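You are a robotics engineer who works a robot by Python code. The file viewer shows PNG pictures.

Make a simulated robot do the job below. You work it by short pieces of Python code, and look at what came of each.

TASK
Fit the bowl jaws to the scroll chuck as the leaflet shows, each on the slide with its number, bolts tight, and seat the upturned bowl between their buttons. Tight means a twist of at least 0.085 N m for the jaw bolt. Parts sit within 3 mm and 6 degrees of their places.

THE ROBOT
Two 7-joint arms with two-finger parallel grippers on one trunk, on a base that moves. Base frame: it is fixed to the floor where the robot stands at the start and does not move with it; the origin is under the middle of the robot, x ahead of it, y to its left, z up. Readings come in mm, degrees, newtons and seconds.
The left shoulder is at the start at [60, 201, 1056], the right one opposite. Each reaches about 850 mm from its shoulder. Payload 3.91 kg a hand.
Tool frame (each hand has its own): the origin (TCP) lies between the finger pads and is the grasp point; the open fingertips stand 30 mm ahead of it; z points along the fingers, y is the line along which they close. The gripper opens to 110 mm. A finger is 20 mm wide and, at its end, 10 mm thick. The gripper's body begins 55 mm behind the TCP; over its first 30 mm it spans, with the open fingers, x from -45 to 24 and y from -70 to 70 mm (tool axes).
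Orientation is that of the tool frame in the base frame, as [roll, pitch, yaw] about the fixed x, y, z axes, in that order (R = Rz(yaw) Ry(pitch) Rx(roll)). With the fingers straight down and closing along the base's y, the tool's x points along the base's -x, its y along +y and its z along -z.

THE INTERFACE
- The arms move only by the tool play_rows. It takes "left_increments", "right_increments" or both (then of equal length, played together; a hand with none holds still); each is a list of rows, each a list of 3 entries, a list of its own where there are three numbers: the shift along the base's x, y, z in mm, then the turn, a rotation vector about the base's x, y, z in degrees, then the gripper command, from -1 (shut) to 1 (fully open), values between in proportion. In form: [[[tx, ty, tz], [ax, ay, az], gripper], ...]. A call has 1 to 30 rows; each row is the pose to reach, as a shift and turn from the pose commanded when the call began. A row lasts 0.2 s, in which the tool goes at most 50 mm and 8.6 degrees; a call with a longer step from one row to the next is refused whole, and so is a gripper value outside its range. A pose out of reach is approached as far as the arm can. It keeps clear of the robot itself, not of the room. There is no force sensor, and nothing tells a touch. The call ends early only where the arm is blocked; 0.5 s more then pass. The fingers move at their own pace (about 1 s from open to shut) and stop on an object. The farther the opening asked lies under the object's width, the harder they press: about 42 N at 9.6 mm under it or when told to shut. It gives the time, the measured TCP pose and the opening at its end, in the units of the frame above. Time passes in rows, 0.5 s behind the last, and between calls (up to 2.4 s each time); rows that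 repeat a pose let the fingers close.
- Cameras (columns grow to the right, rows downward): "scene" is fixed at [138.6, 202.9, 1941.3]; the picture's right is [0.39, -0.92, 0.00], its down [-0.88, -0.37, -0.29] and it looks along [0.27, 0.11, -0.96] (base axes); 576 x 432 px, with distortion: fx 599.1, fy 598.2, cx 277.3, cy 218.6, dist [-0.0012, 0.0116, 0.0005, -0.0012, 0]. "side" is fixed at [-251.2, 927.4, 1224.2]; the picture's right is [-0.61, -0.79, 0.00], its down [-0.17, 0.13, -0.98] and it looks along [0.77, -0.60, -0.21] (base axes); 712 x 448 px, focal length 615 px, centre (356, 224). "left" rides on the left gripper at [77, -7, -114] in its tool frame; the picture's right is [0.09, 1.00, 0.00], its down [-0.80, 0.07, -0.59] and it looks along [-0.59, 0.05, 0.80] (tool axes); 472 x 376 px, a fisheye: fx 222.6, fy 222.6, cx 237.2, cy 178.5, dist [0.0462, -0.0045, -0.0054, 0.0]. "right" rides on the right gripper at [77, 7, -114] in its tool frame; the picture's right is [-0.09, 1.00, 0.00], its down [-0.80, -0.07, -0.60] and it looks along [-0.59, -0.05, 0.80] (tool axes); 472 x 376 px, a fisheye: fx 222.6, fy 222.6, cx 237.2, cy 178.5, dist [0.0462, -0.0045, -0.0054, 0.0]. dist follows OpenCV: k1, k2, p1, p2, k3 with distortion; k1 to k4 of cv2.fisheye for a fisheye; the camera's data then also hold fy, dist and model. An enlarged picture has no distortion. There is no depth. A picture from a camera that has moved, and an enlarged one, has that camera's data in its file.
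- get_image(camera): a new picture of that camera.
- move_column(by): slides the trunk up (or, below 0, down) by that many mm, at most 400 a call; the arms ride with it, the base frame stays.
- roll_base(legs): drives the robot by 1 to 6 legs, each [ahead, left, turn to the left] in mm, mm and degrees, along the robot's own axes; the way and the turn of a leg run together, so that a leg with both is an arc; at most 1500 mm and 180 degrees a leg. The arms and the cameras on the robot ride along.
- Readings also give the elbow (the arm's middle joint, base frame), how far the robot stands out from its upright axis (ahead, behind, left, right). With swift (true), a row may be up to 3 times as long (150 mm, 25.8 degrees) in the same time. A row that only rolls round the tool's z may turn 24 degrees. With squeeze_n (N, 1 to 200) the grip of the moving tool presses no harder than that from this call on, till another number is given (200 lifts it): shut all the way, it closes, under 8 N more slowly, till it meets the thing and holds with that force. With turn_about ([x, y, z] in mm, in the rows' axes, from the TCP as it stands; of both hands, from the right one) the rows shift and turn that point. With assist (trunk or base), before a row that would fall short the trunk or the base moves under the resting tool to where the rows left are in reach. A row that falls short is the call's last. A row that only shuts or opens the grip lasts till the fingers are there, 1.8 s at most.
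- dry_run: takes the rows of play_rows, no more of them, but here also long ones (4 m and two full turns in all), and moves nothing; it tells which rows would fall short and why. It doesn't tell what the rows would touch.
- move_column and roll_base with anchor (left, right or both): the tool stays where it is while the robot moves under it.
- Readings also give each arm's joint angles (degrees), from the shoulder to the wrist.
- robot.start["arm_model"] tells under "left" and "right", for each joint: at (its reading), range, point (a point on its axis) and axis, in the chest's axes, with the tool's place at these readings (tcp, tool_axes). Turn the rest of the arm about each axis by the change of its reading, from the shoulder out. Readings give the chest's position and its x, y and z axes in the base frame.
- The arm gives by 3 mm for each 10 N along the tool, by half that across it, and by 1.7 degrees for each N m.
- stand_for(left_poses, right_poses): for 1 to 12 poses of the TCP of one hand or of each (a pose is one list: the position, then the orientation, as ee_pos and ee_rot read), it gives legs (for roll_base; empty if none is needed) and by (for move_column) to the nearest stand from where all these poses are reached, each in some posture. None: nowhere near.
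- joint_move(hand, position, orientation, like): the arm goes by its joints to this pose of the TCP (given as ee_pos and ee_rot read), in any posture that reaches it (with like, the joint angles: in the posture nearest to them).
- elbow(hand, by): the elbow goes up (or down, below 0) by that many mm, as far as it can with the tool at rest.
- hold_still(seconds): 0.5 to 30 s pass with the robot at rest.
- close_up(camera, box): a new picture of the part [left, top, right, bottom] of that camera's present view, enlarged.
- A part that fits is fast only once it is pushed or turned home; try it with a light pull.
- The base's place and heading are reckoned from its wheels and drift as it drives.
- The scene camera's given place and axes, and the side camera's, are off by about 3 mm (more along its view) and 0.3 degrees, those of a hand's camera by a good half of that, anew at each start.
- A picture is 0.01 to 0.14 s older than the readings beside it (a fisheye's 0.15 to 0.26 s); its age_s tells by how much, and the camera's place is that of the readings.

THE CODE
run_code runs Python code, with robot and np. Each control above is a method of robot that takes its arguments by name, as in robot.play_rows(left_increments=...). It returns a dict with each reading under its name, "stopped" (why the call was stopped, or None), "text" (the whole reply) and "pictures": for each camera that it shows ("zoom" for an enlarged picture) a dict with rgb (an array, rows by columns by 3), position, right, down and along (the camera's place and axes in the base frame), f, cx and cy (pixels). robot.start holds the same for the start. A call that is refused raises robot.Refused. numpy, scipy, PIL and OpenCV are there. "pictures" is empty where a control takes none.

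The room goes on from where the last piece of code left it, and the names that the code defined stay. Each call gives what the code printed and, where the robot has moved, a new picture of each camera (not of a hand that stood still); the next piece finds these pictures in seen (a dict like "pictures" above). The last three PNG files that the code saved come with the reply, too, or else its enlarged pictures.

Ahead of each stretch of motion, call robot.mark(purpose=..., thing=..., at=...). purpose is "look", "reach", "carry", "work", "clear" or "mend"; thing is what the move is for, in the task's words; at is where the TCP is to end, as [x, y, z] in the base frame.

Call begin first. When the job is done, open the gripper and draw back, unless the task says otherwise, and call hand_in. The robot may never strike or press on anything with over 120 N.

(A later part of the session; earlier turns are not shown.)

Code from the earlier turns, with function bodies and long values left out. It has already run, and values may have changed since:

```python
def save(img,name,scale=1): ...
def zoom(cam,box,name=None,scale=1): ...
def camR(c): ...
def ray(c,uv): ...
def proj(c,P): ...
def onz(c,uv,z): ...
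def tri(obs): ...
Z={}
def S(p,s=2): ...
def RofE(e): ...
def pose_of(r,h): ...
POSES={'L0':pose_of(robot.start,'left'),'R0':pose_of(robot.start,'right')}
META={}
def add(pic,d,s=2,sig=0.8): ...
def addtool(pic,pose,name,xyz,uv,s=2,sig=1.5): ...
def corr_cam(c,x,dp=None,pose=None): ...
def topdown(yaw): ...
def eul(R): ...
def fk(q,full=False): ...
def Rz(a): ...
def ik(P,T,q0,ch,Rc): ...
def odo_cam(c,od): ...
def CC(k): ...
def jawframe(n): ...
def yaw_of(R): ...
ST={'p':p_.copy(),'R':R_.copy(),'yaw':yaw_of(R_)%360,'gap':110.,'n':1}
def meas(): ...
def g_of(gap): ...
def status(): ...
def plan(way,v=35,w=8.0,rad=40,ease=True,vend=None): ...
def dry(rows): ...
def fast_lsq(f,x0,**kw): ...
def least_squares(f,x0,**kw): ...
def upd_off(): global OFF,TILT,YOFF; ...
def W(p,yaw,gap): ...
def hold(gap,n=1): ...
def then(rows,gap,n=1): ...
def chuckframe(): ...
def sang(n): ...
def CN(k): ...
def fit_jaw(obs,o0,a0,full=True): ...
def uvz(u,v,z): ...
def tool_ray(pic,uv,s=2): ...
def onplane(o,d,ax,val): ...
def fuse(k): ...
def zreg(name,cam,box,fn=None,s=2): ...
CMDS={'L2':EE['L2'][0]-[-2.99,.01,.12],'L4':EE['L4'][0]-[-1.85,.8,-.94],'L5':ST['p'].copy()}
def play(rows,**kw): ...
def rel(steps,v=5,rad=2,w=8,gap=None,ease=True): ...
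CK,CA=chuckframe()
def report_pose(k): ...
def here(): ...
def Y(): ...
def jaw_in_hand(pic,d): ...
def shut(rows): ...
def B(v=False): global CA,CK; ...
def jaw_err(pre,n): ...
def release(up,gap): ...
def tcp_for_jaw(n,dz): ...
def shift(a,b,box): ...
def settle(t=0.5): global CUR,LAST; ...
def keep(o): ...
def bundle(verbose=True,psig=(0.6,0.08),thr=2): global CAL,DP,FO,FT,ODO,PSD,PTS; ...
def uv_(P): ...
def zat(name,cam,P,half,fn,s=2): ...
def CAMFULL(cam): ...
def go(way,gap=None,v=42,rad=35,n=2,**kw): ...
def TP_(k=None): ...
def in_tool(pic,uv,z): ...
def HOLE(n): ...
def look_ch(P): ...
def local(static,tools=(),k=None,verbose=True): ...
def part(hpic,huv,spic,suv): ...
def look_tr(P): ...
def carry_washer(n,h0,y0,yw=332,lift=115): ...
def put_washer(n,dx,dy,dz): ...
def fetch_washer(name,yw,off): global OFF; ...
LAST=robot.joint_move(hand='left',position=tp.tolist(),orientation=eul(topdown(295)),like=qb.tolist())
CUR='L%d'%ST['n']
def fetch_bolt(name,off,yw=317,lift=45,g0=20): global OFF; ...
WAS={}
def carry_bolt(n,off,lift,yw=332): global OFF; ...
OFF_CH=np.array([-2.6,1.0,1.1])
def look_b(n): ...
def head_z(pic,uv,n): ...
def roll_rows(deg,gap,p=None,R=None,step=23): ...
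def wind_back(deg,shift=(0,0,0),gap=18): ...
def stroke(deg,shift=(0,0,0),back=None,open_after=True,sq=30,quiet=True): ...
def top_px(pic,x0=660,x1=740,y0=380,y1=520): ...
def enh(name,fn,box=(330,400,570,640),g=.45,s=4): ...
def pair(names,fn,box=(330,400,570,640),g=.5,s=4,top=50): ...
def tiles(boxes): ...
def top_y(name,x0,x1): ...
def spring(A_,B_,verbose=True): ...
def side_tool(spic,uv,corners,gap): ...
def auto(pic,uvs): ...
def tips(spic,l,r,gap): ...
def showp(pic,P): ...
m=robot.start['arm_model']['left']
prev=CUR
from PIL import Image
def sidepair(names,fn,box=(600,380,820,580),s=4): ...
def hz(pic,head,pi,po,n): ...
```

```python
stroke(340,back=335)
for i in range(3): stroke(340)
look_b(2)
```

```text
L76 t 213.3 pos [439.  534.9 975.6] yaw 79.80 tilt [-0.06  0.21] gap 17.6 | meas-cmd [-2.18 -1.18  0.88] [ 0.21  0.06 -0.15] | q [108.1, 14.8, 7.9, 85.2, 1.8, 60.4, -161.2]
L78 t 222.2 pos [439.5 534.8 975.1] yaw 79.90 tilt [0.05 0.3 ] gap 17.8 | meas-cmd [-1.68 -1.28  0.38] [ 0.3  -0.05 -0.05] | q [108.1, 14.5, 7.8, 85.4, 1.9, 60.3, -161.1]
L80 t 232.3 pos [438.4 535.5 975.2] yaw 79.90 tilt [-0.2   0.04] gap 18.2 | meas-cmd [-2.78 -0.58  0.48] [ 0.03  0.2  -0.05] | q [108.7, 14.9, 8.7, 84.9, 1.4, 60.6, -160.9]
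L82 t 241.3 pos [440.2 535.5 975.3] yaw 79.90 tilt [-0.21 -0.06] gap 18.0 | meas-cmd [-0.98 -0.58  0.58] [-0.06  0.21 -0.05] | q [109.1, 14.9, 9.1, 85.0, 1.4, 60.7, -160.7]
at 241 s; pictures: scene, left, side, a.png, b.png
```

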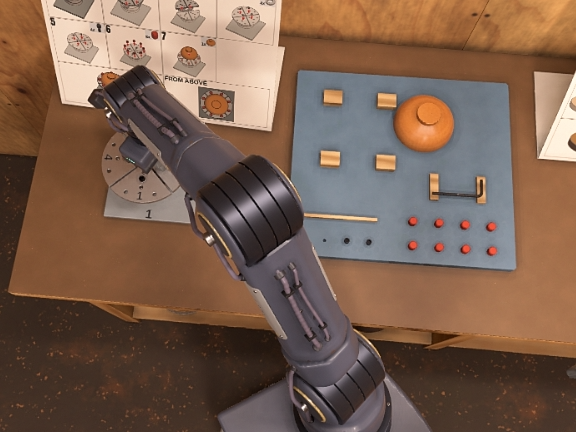

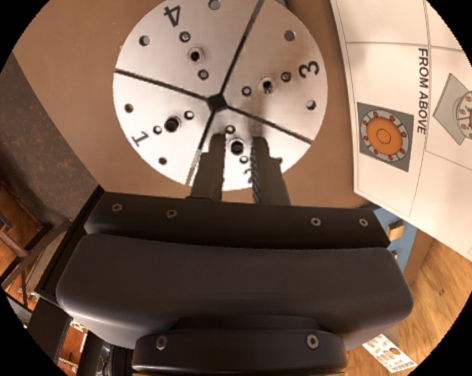

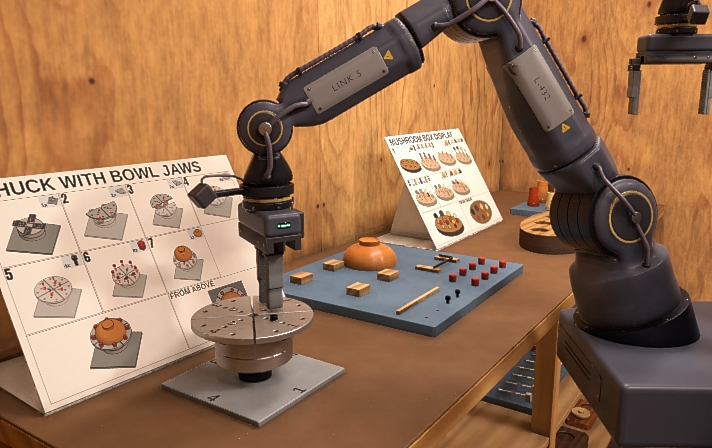

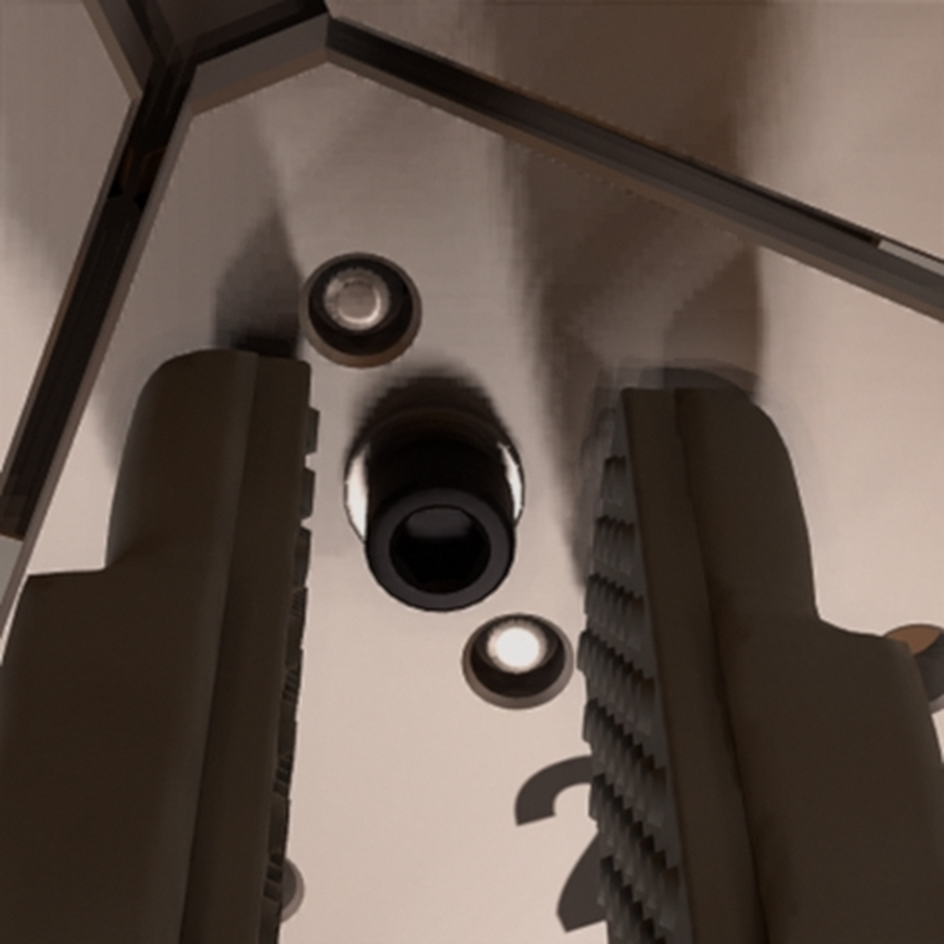

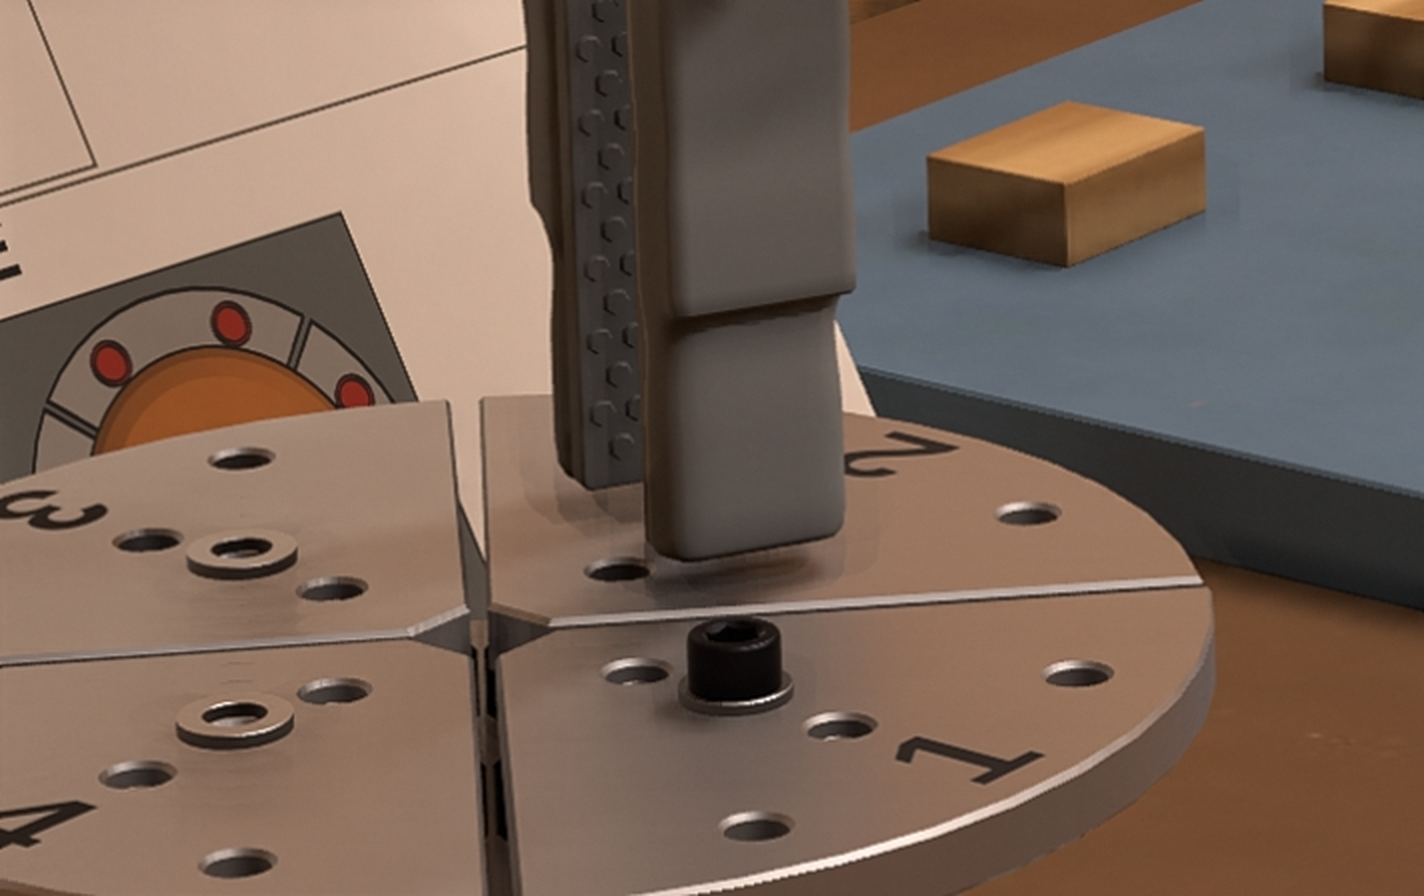

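```python
hz('L82_w',(440,547),(361,309),(517,661),2)
pair(['L74_w','L82_w','L60_w'],'a.png',box=(300,360,600,660),s=3,top=40)
```

```text
head top above jaw 7.78 side miss [-0.05  0.  ] scale 1.006
at 241 s; pictures: a.png
```

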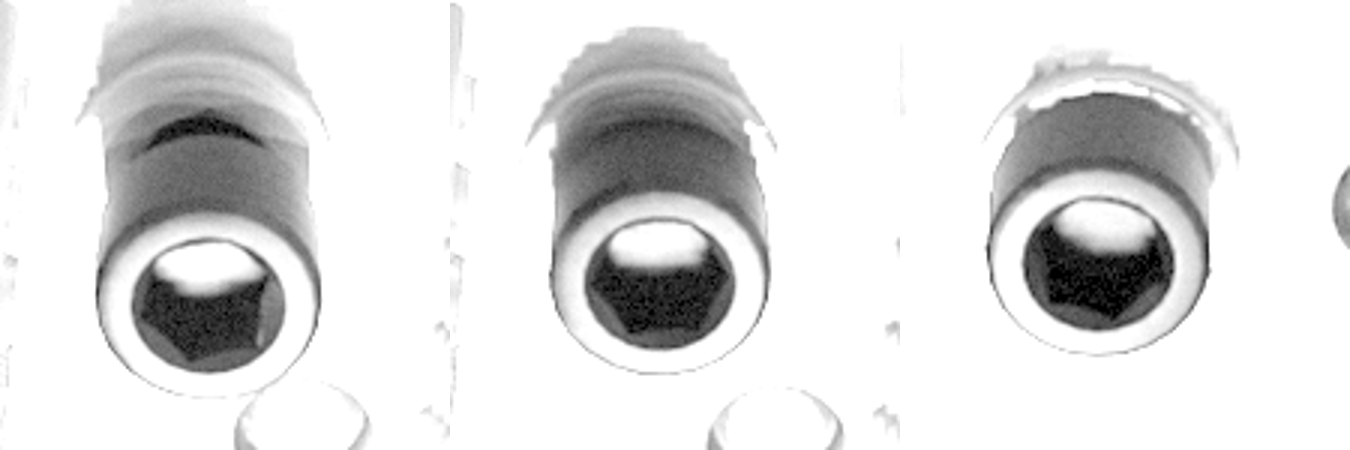

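```python
def tighten(back,deg,last=25,sq=30):
    play(then(then(wind_back(back),18,1),0,2),quiet=True,squeeze_n=sq)
    zreg('t0','left',[200,105,280,185])
    play(then(roll_rows(deg-last,0),0,1),quiet=True)
    zreg('t1','left',[200,105,280,185])
    play(then(roll_rows(last,0,step=15),0,1))
    zreg(CUR+'_w','left',[200,105,280,185],'a.png')
    pair(['t0','t1',CUR+'_w'],'c.png',s=4,top=45)
tighten(340,340)
```

```text
L85 t 251.6 pos [437.6 536.1 975.3] yaw 80.50 tilt [-0.  0.] gap 8.2 | meas-cmd [-3.58  0.02  0.58] [0.   0.   0.55] | q [109.4, 14.9, 9.4, 85.0, 1.3, 60.6, -160.4]
at 252 s; pictures: scene, left, side, a.png, c.png
```

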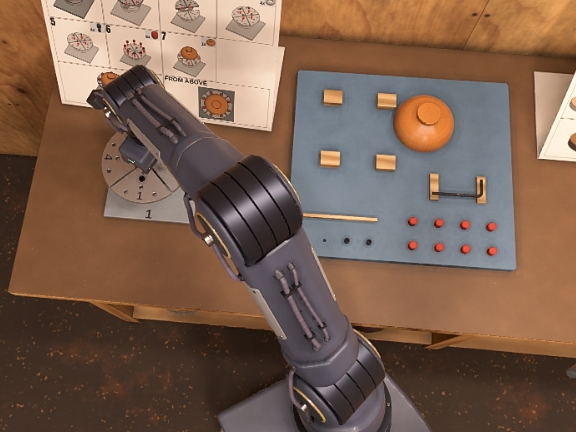

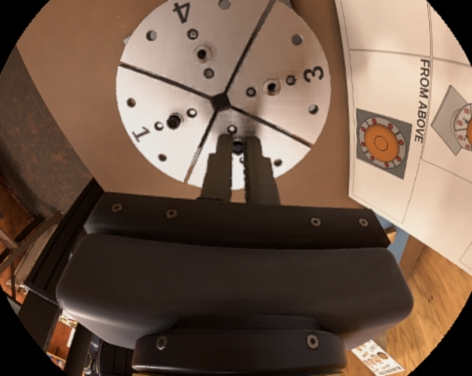

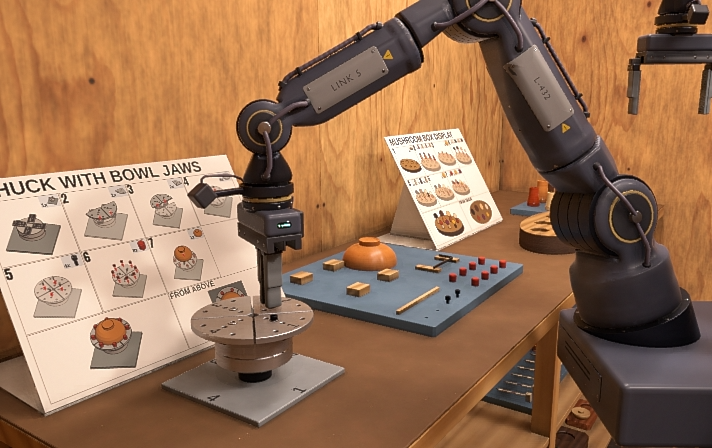

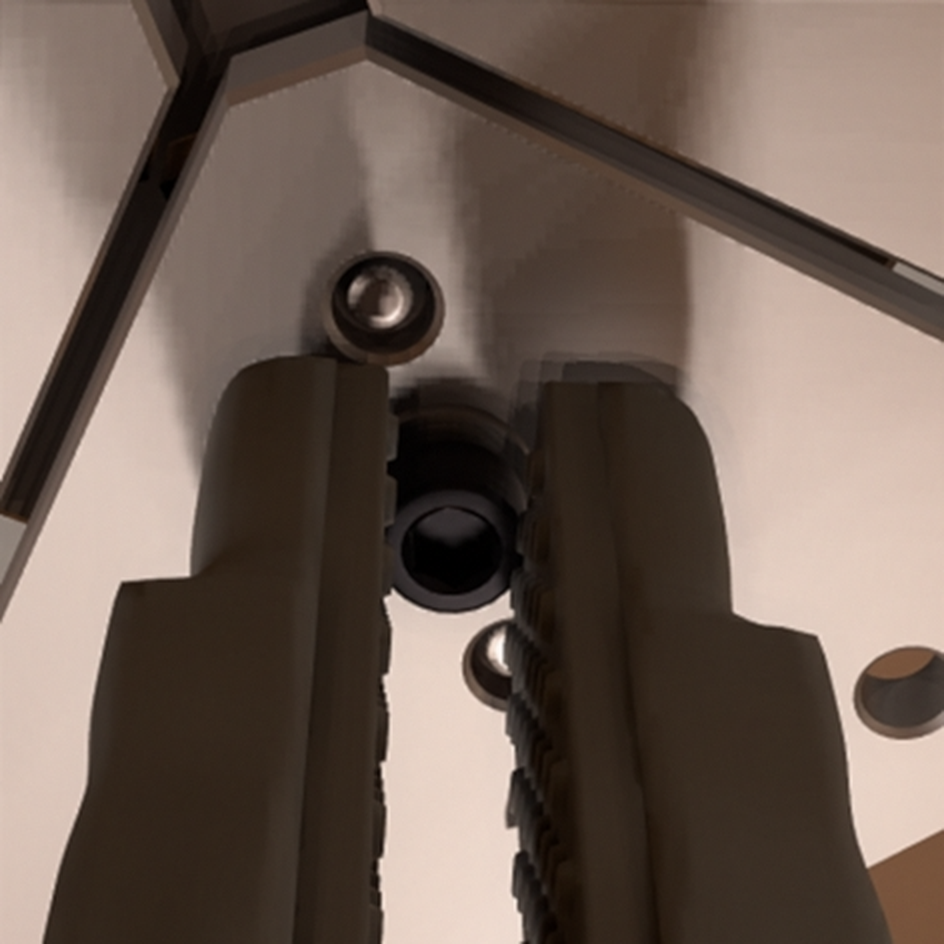

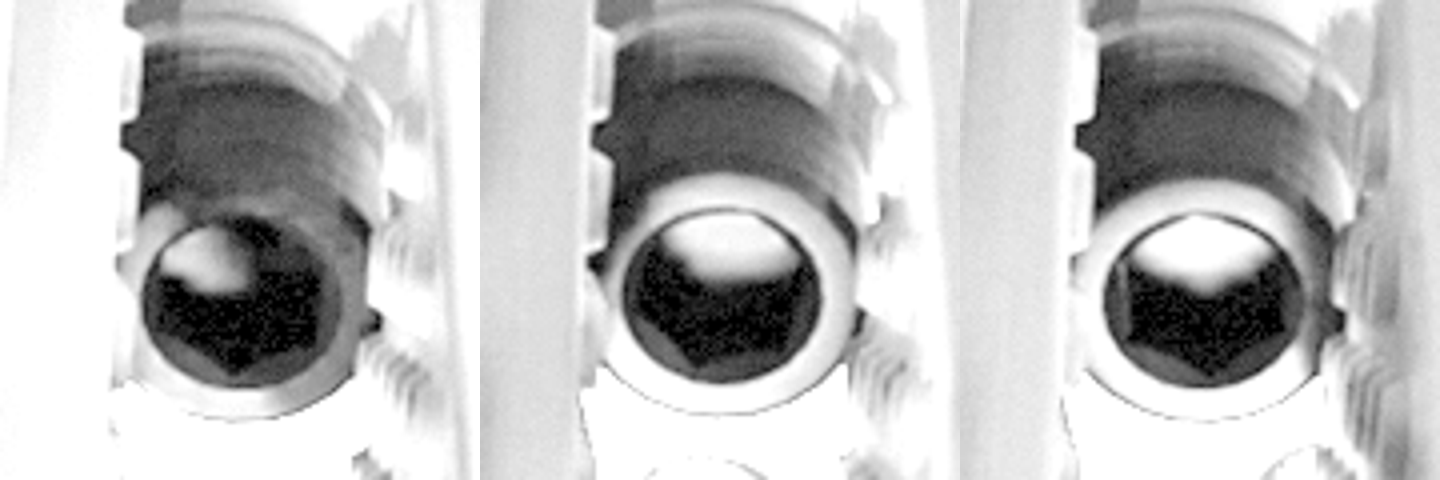

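```python
hz('L85_w',(451,549),(383,307),(518,664),2)
print(PTS['J2i']-HOLE(2),PTS['J2o']-HOLE(2),PTS['J1i']-HOLE(1),PTS['J1o']-HOLE(1))
pair(['L82_w','L85_w','L63_w','L67_w'],'a.png',box=(330,360,570,660),s=3,top=70)
```

```text
head top above jaw 8.0 side miss [-0.1   0.01] scale 1.004
[-4.34 13.03  0.01] [  4.05 -13.73  -0.03] [13.27  4.16  0.05] [-13.62  -4.16   0.03]
at 252 s; pictures: a.png
```

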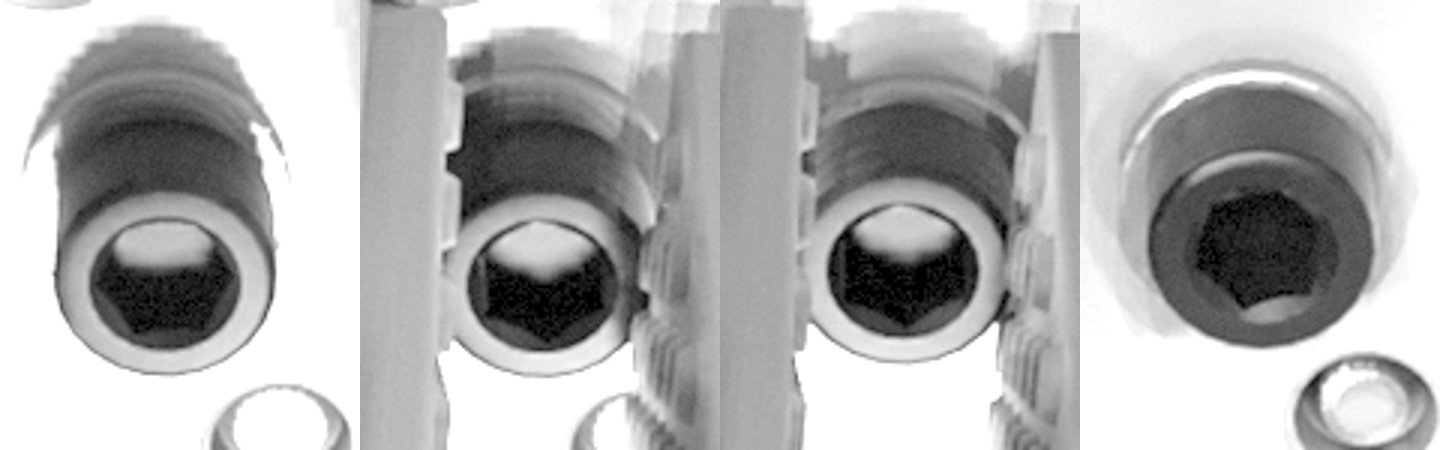

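```python
robot.mark(purpose="clear",thing="jaw bolt",at=(ST['p']+OFF_CH).tolist())
play(hold(20,1),quiet=True)
fetch_bolt('b3',[-2.3,-.2,.7],yw=210)
zat('ck_'+CUR,'side',CK+[0,0,15],59,'c.png')
```

```text
L87 t 257.6 pos [445.  188.  904.7] yaw 210.00 tilt [-0.27  0.07] gap 20.2 | meas-cmd [-2.18  0.92 -0.18] [0.07 0.27 0.05] | q [113.4, 0.5, 66.2, 134.6, -26.3, 33.1, 43.7]
at 258 s; pictures: scene, left, side, a.png, b.png, c.png
```

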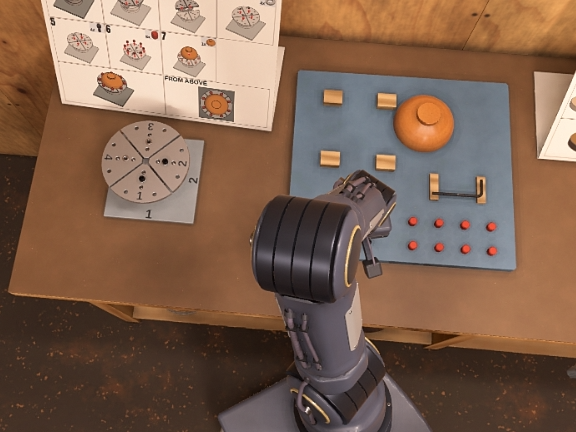

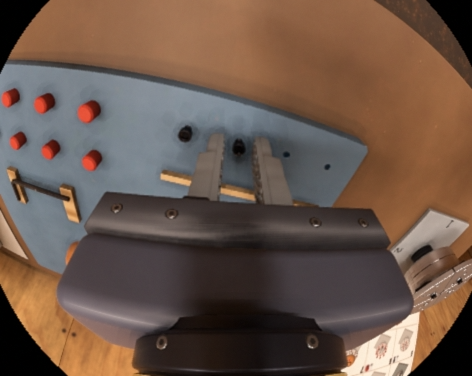

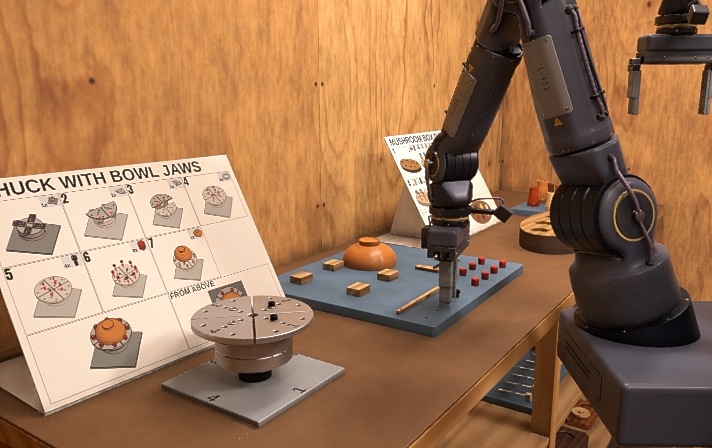

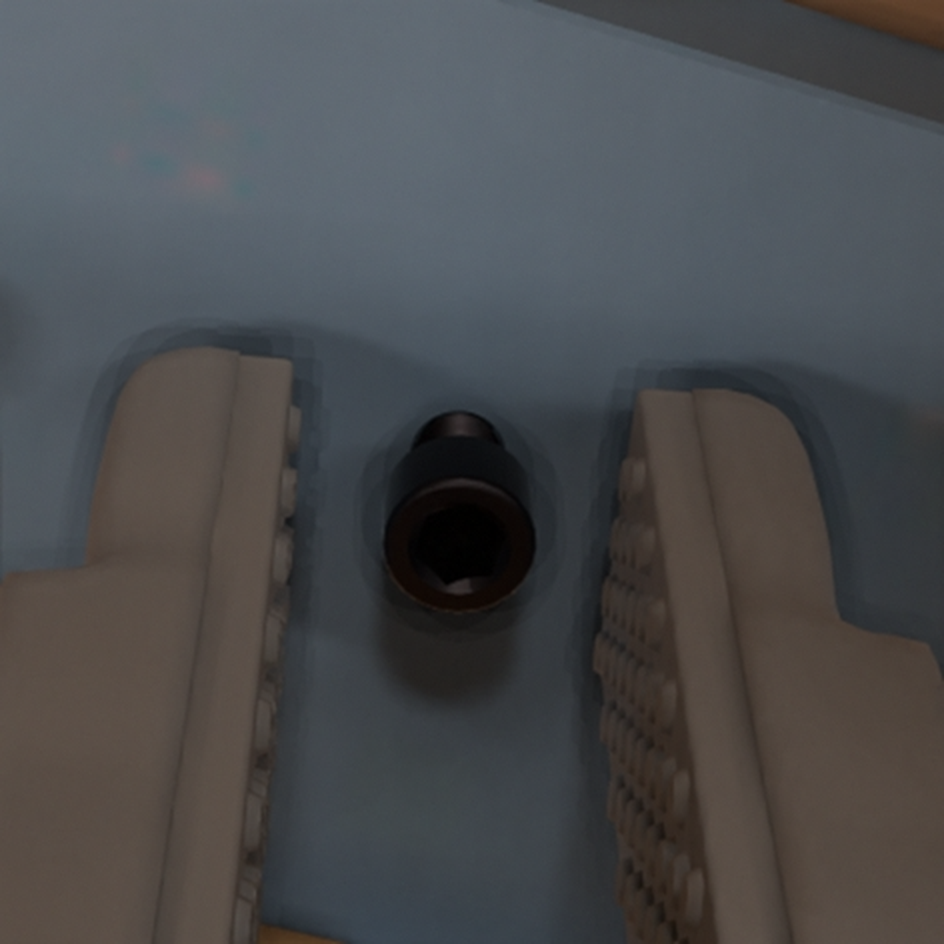

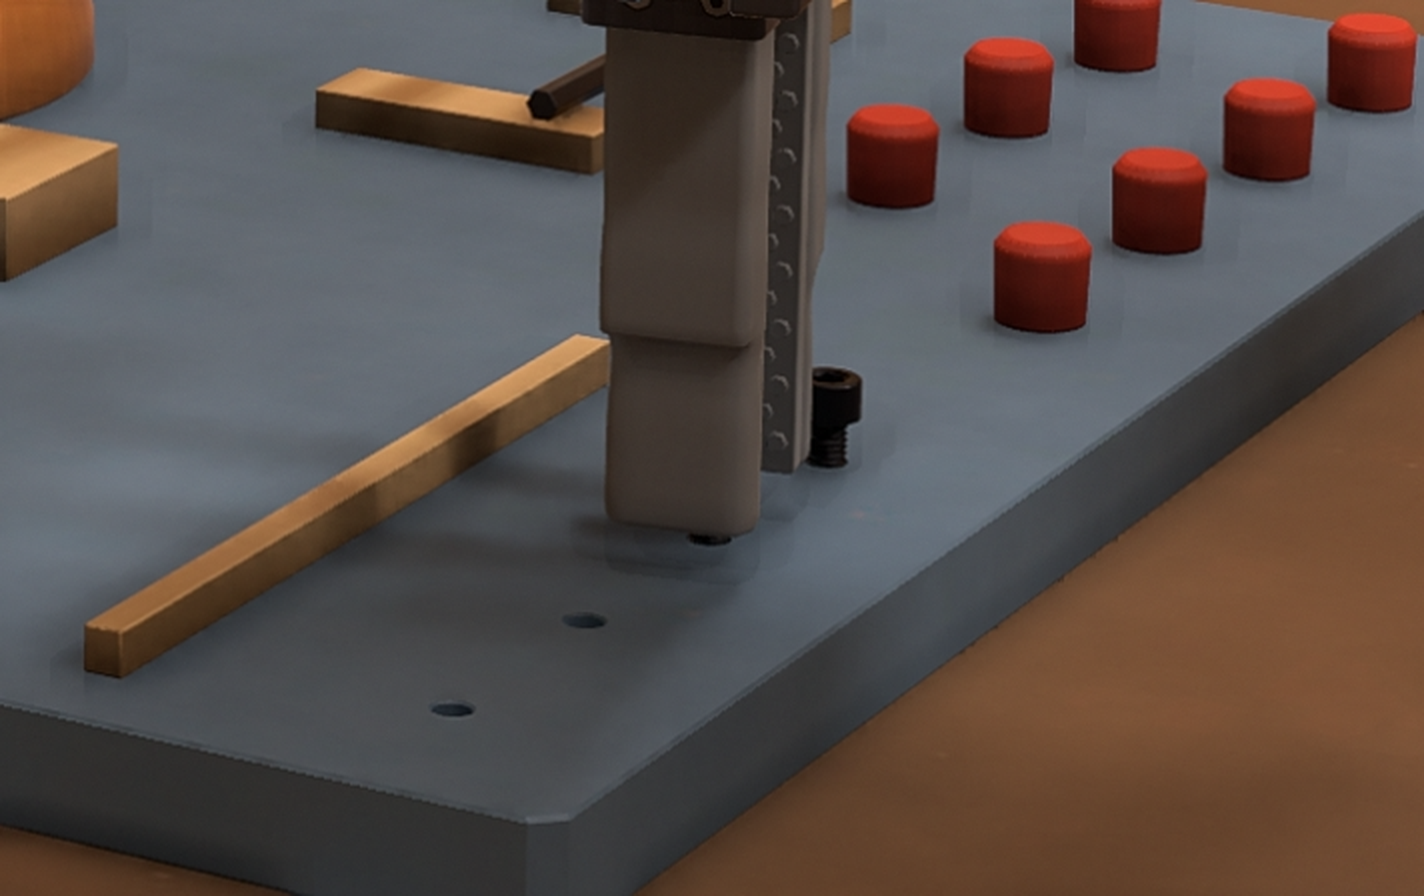

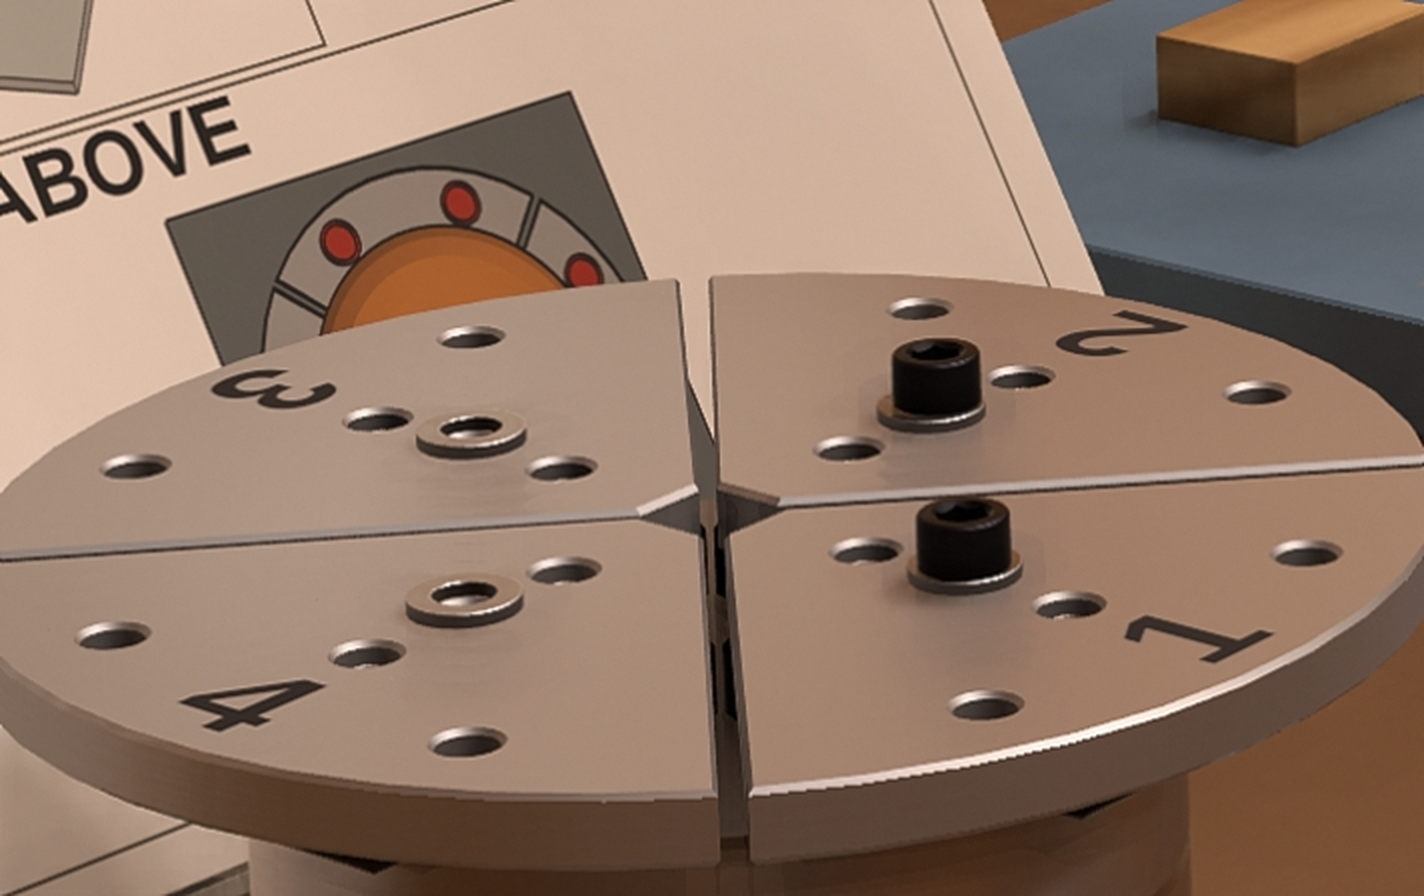

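```python
print(head_z('ck_'+CUR,(935,350),2),head_z('ck_'+CUR,(963,510),1))
b=in_tool(CUR+'_w',(460,545),25.2);print(b)
play(hold(0,1),squeeze_n=25)
if 7.5<LAST['left_finger_gap']<11:
    BH=np.array([b[0],0,25.2])
    OFF=np.array([-2.3,-.2,.7]);h0=here();y0=Y();OFF=OFF_CH.copy()
    T=(WAS[3]+HOLE(3))/2;T[2]=HOLE(3)[2]+1.6+3+22
    P=T-topdown(332)@BH
    rows=plan([W(*w) for w in [(h0+[0,0,115],y0,0),(P+[3,-12,35],332,0),(P,332,0)]],v=42,rad=40)
    dry(rows); print(np.array([np.r_[r[0],yaw_of(r[1])] for r in rows]).round(0))
```

```text
(np.float64(7.26), array([0.1 , 0.17])) (np.float64(7.31), array([0.05, 0.08]))
[ 0.23  0.39 25.2 ]
L88 t 258.8 pos [445.1 187.9 905. ] yaw 210.00 tilt [-0.19  0.12] gap 8.8 | meas-cmd [-2.08  0.82  0.12] [0.12 0.19 0.05] | q [113.4, 0.4, 66.2, 134.6, -26.3, 33.1, 43.8]
21 every row is in reach
[[ 447.  187.  921. -150.]
 [ 447.  187.  954. -150.]
 [ 448.  188.  994. -150.]
 [ 449.  209. 1018. -143.]
 [ 450.  234. 1020. -135.]
 [ 451.  258. 1021. -127.]
 [ 453.  282. 1021. -119.]
 [ 454.  307. 1022. -112.]
 [ 455.  331. 1022. -104.]
 [ 456.  355. 1023.  -96.]
 [ 458.  379. 1023.  -88.]
 [ 459.  404. 1024.  -81.]
 [ 460.  428. 1024.  -73.]
 [ 462.  452. 1025.  -65.]
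 [ 463.  477. 1025.  -57.]
 [ 464.  501. 1026.  -50.]
 [ 465.  525. 1026.  -42.]
 [ 466.  550. 1025.  -34.]
 [ 466.  572. 1014.  -28.]
 [ 465.  578.  998.  -28.]
 [ 465.  580.  992.  -28.]]
at 259 s; pictures: scene, left, side
```

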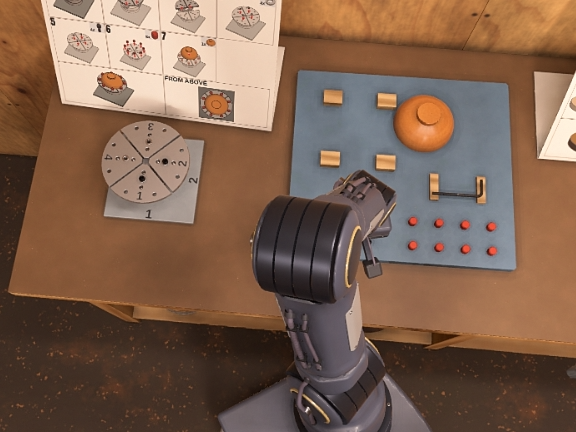

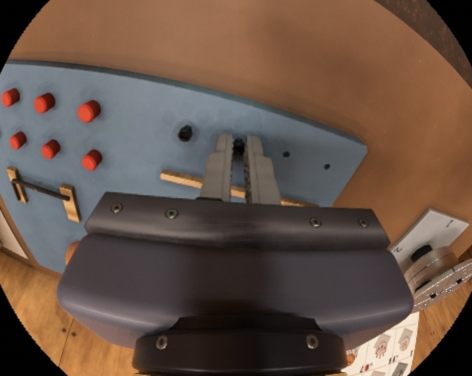

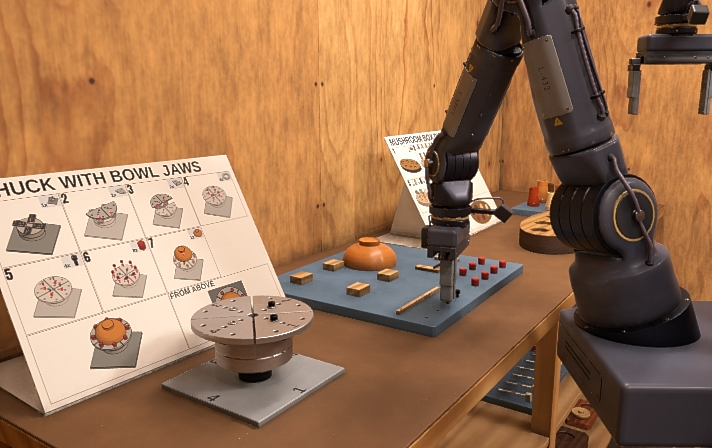

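```python
carry_bolt(3,[-2.3,-.2,.7],115)
```

```text
L89 t 263.9 pos [462.9 579.8 992.4] yaw 332.20 tilt [-0.09  0.05] gap 8.8 | meas-cmd [-1.73 -0.26  0.28] [0.05 0.09 0.25] | q [110.6, 21.6, 12.5, 70.3, -1.5, 68.7, 93.2]
at 264 s; pictures: scene, left, side, a.png, b.png, c.png
```

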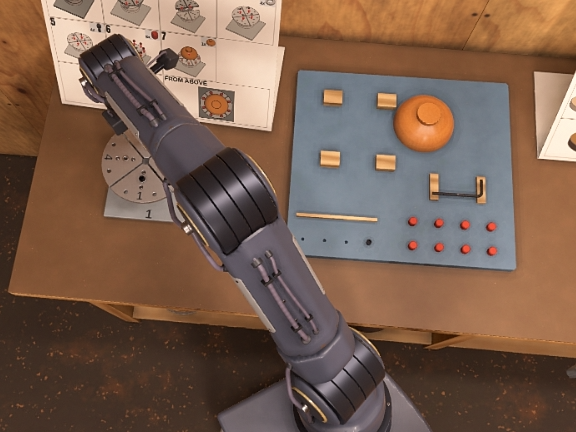

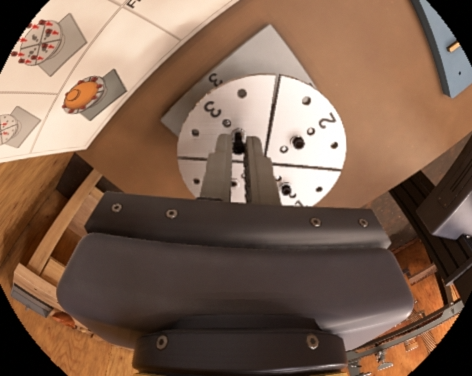

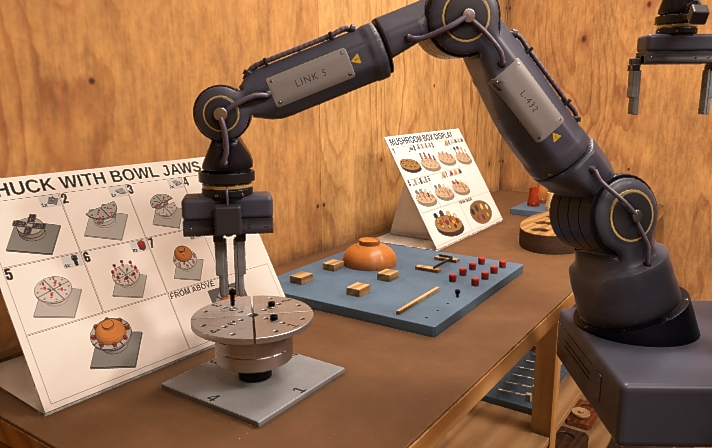

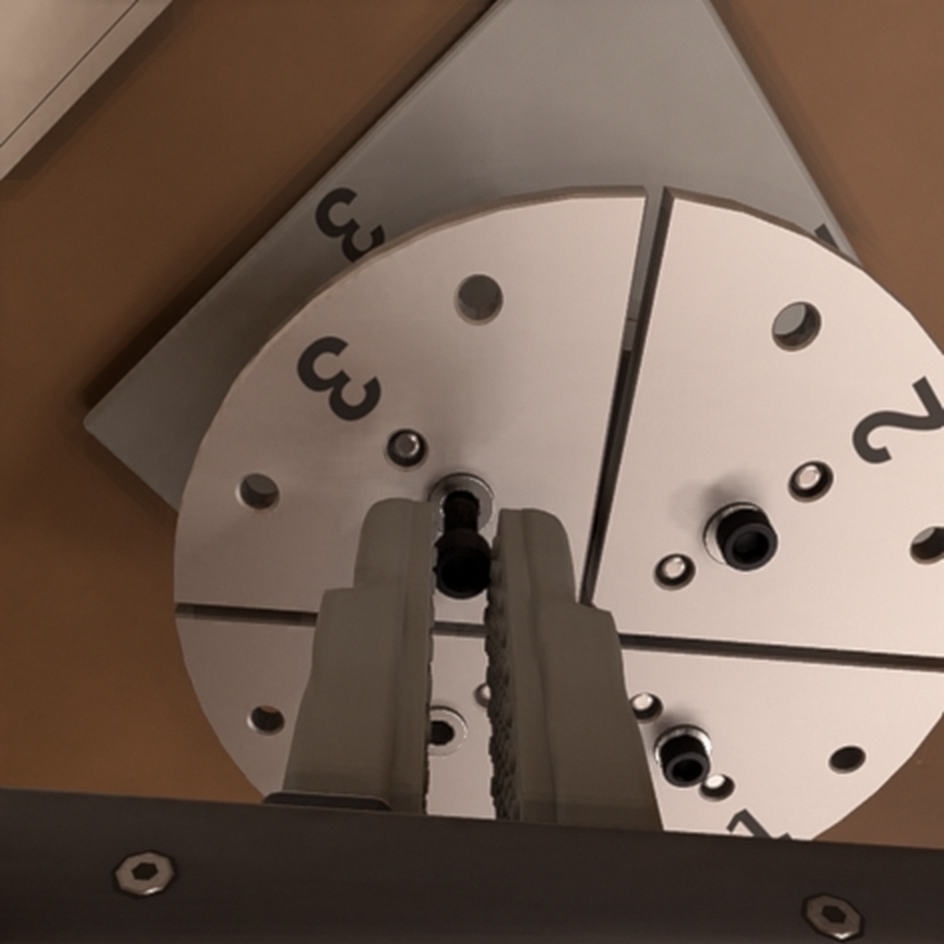

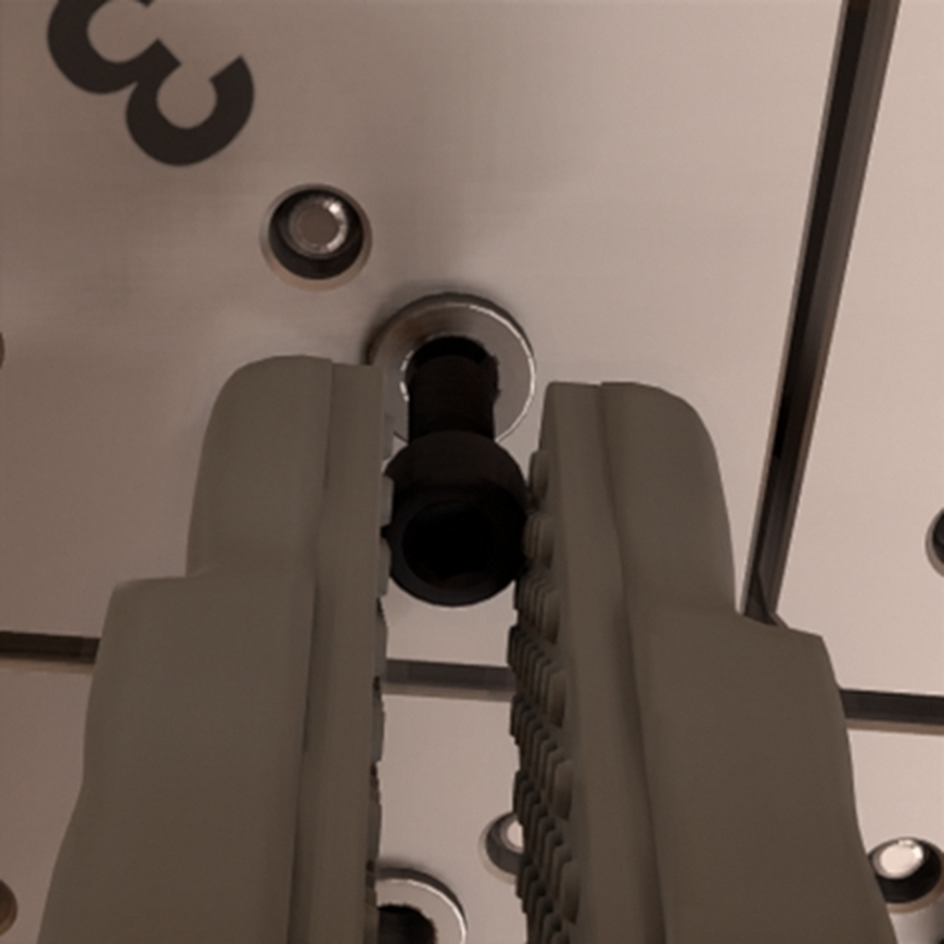

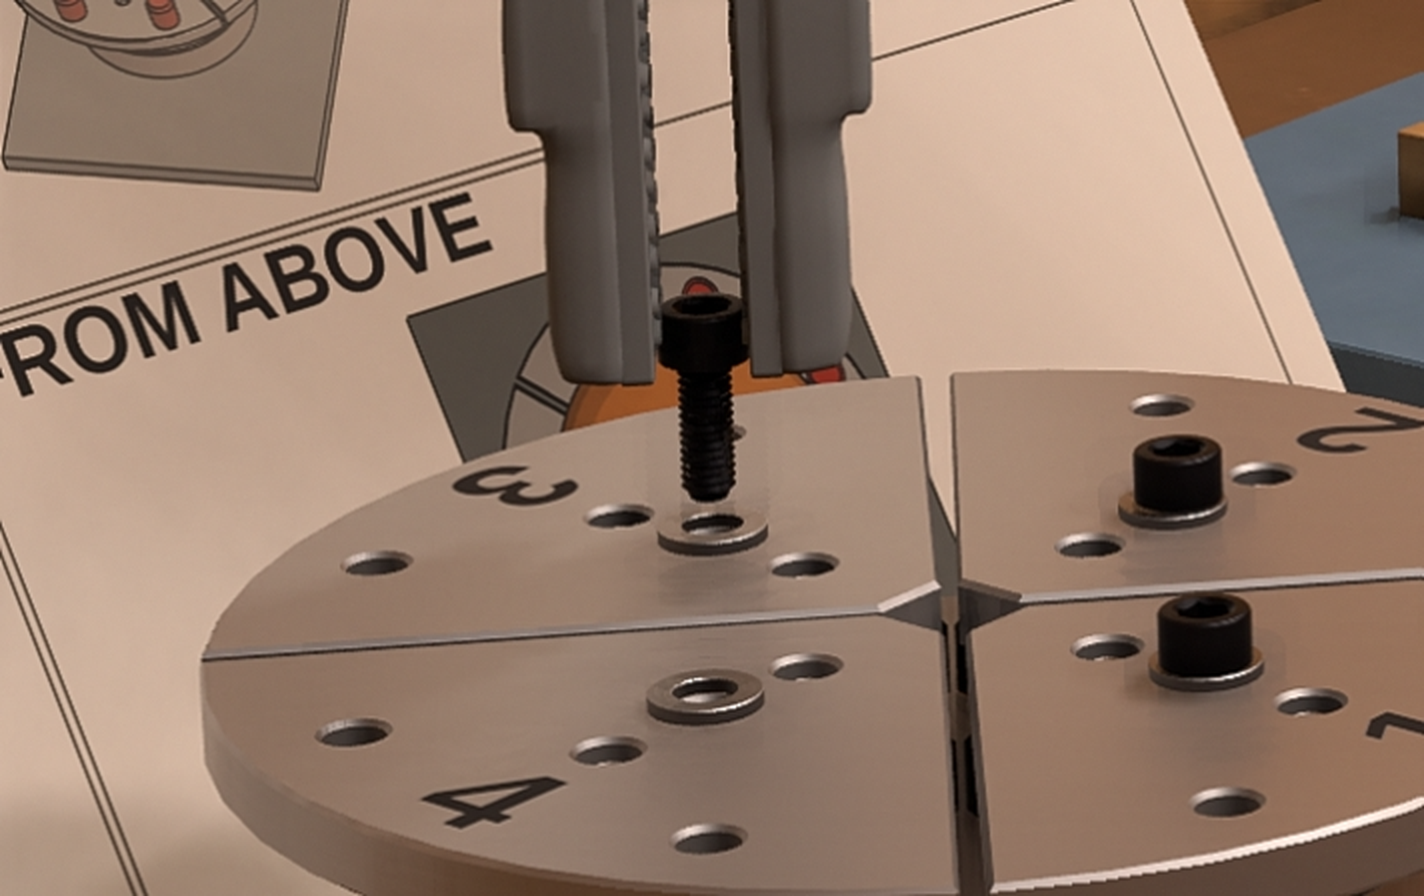

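```python
k=CUR
st=[auto(k+'_j',[(479,298),(258,491),(406,448),(266,720),(847,758),(645,706)]),auto(k+'_w',[(316,236)])];print(st)
local(st,tips('sd_'+k,(655,384),(751,376),8.8))
Hd=part(k+'_w',(454,542),'sd_'+k,(702,305));print('head-hole',Hd-HOLE(3))
Wc=part(k+'_w',(451,373),'sd_'+k,(712,525));print('washer-hole',Wc-HOLE(3))
pair([k+'_w'],'a.png',box=(330,280,570,640),s=5,top=40)
p,R=TP_();T=Hd+R@[0,0,22];print('tip if straight',T-HOLE(3),showp('sd_'+k,T),showp(k+'_w',T))
```

```text
[('L89_j', {'J3b': (479, 298), 'J3a': (258, 491), 'J3o': (406, 448), 'J4b': (266, 720), 'J1a': (847, 758), 'J1i': (645, 706)}), ('L89_w', {'J3o': (316, 236)})]
pose fit max px 0.9042717610758473 [-0.37  0.61 -0.06 -0.05  0.06 -0.06]
L89 true [462.53 580.75 992.78] true-cmd [-2.1   0.7   0.66] true-ee [-0.37  0.95  0.38]
part [463.01 580.5  967.96] miss [0.0, 0.0] in tool [ 0.62 -0.03 24.82]
head-hole [ 1.12 -0.72 26.54]
part [462.73 580.67 942.77] miss [0.01, 0.01] in tool [ 0.38 -0.09 50.02]
washer-hole [ 0.84 -0.54  1.34]
tip if straight [ 1.04 -0.71  4.54] [711.3  496.54] [452.29 389.61]
at 264 s; pictures: a.png
```

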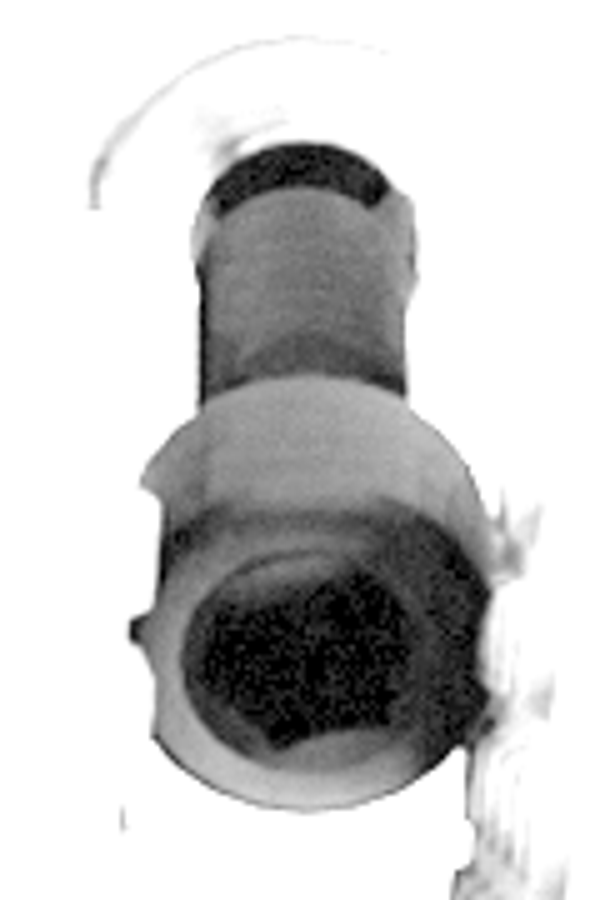

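```python
robot.mark(purpose="carry",thing="jaw bolt",at=(ST['p']+OFF_CH+[-1.2,.7,-17.5]).tolist())
rows=rel([((-.65,.3,-1),0),((-.7,.35,-3.8),0),((-1.15,.7,-6),0),((-1.15,.7,-17.5),0)],v=3.5,rad=1,gap=0)
play(then(rows,0,3))
look_ch(HOLE(3)+[0,0,10])
```

```text
L90 t 266.2 pos [461.4 581.7 978. ] yaw 332.10 tilt [-0.04  0.14] gap 8.5 | meas-cmd [-2.08  0.94  3.38] [0.14 0.04 0.15] | q [110.2, 22.7, 12.1, 71.3, -1.6, 66.6, 93.0]
at 266 s; pictures: scene, left, side, a.png, b.png, c.png
```

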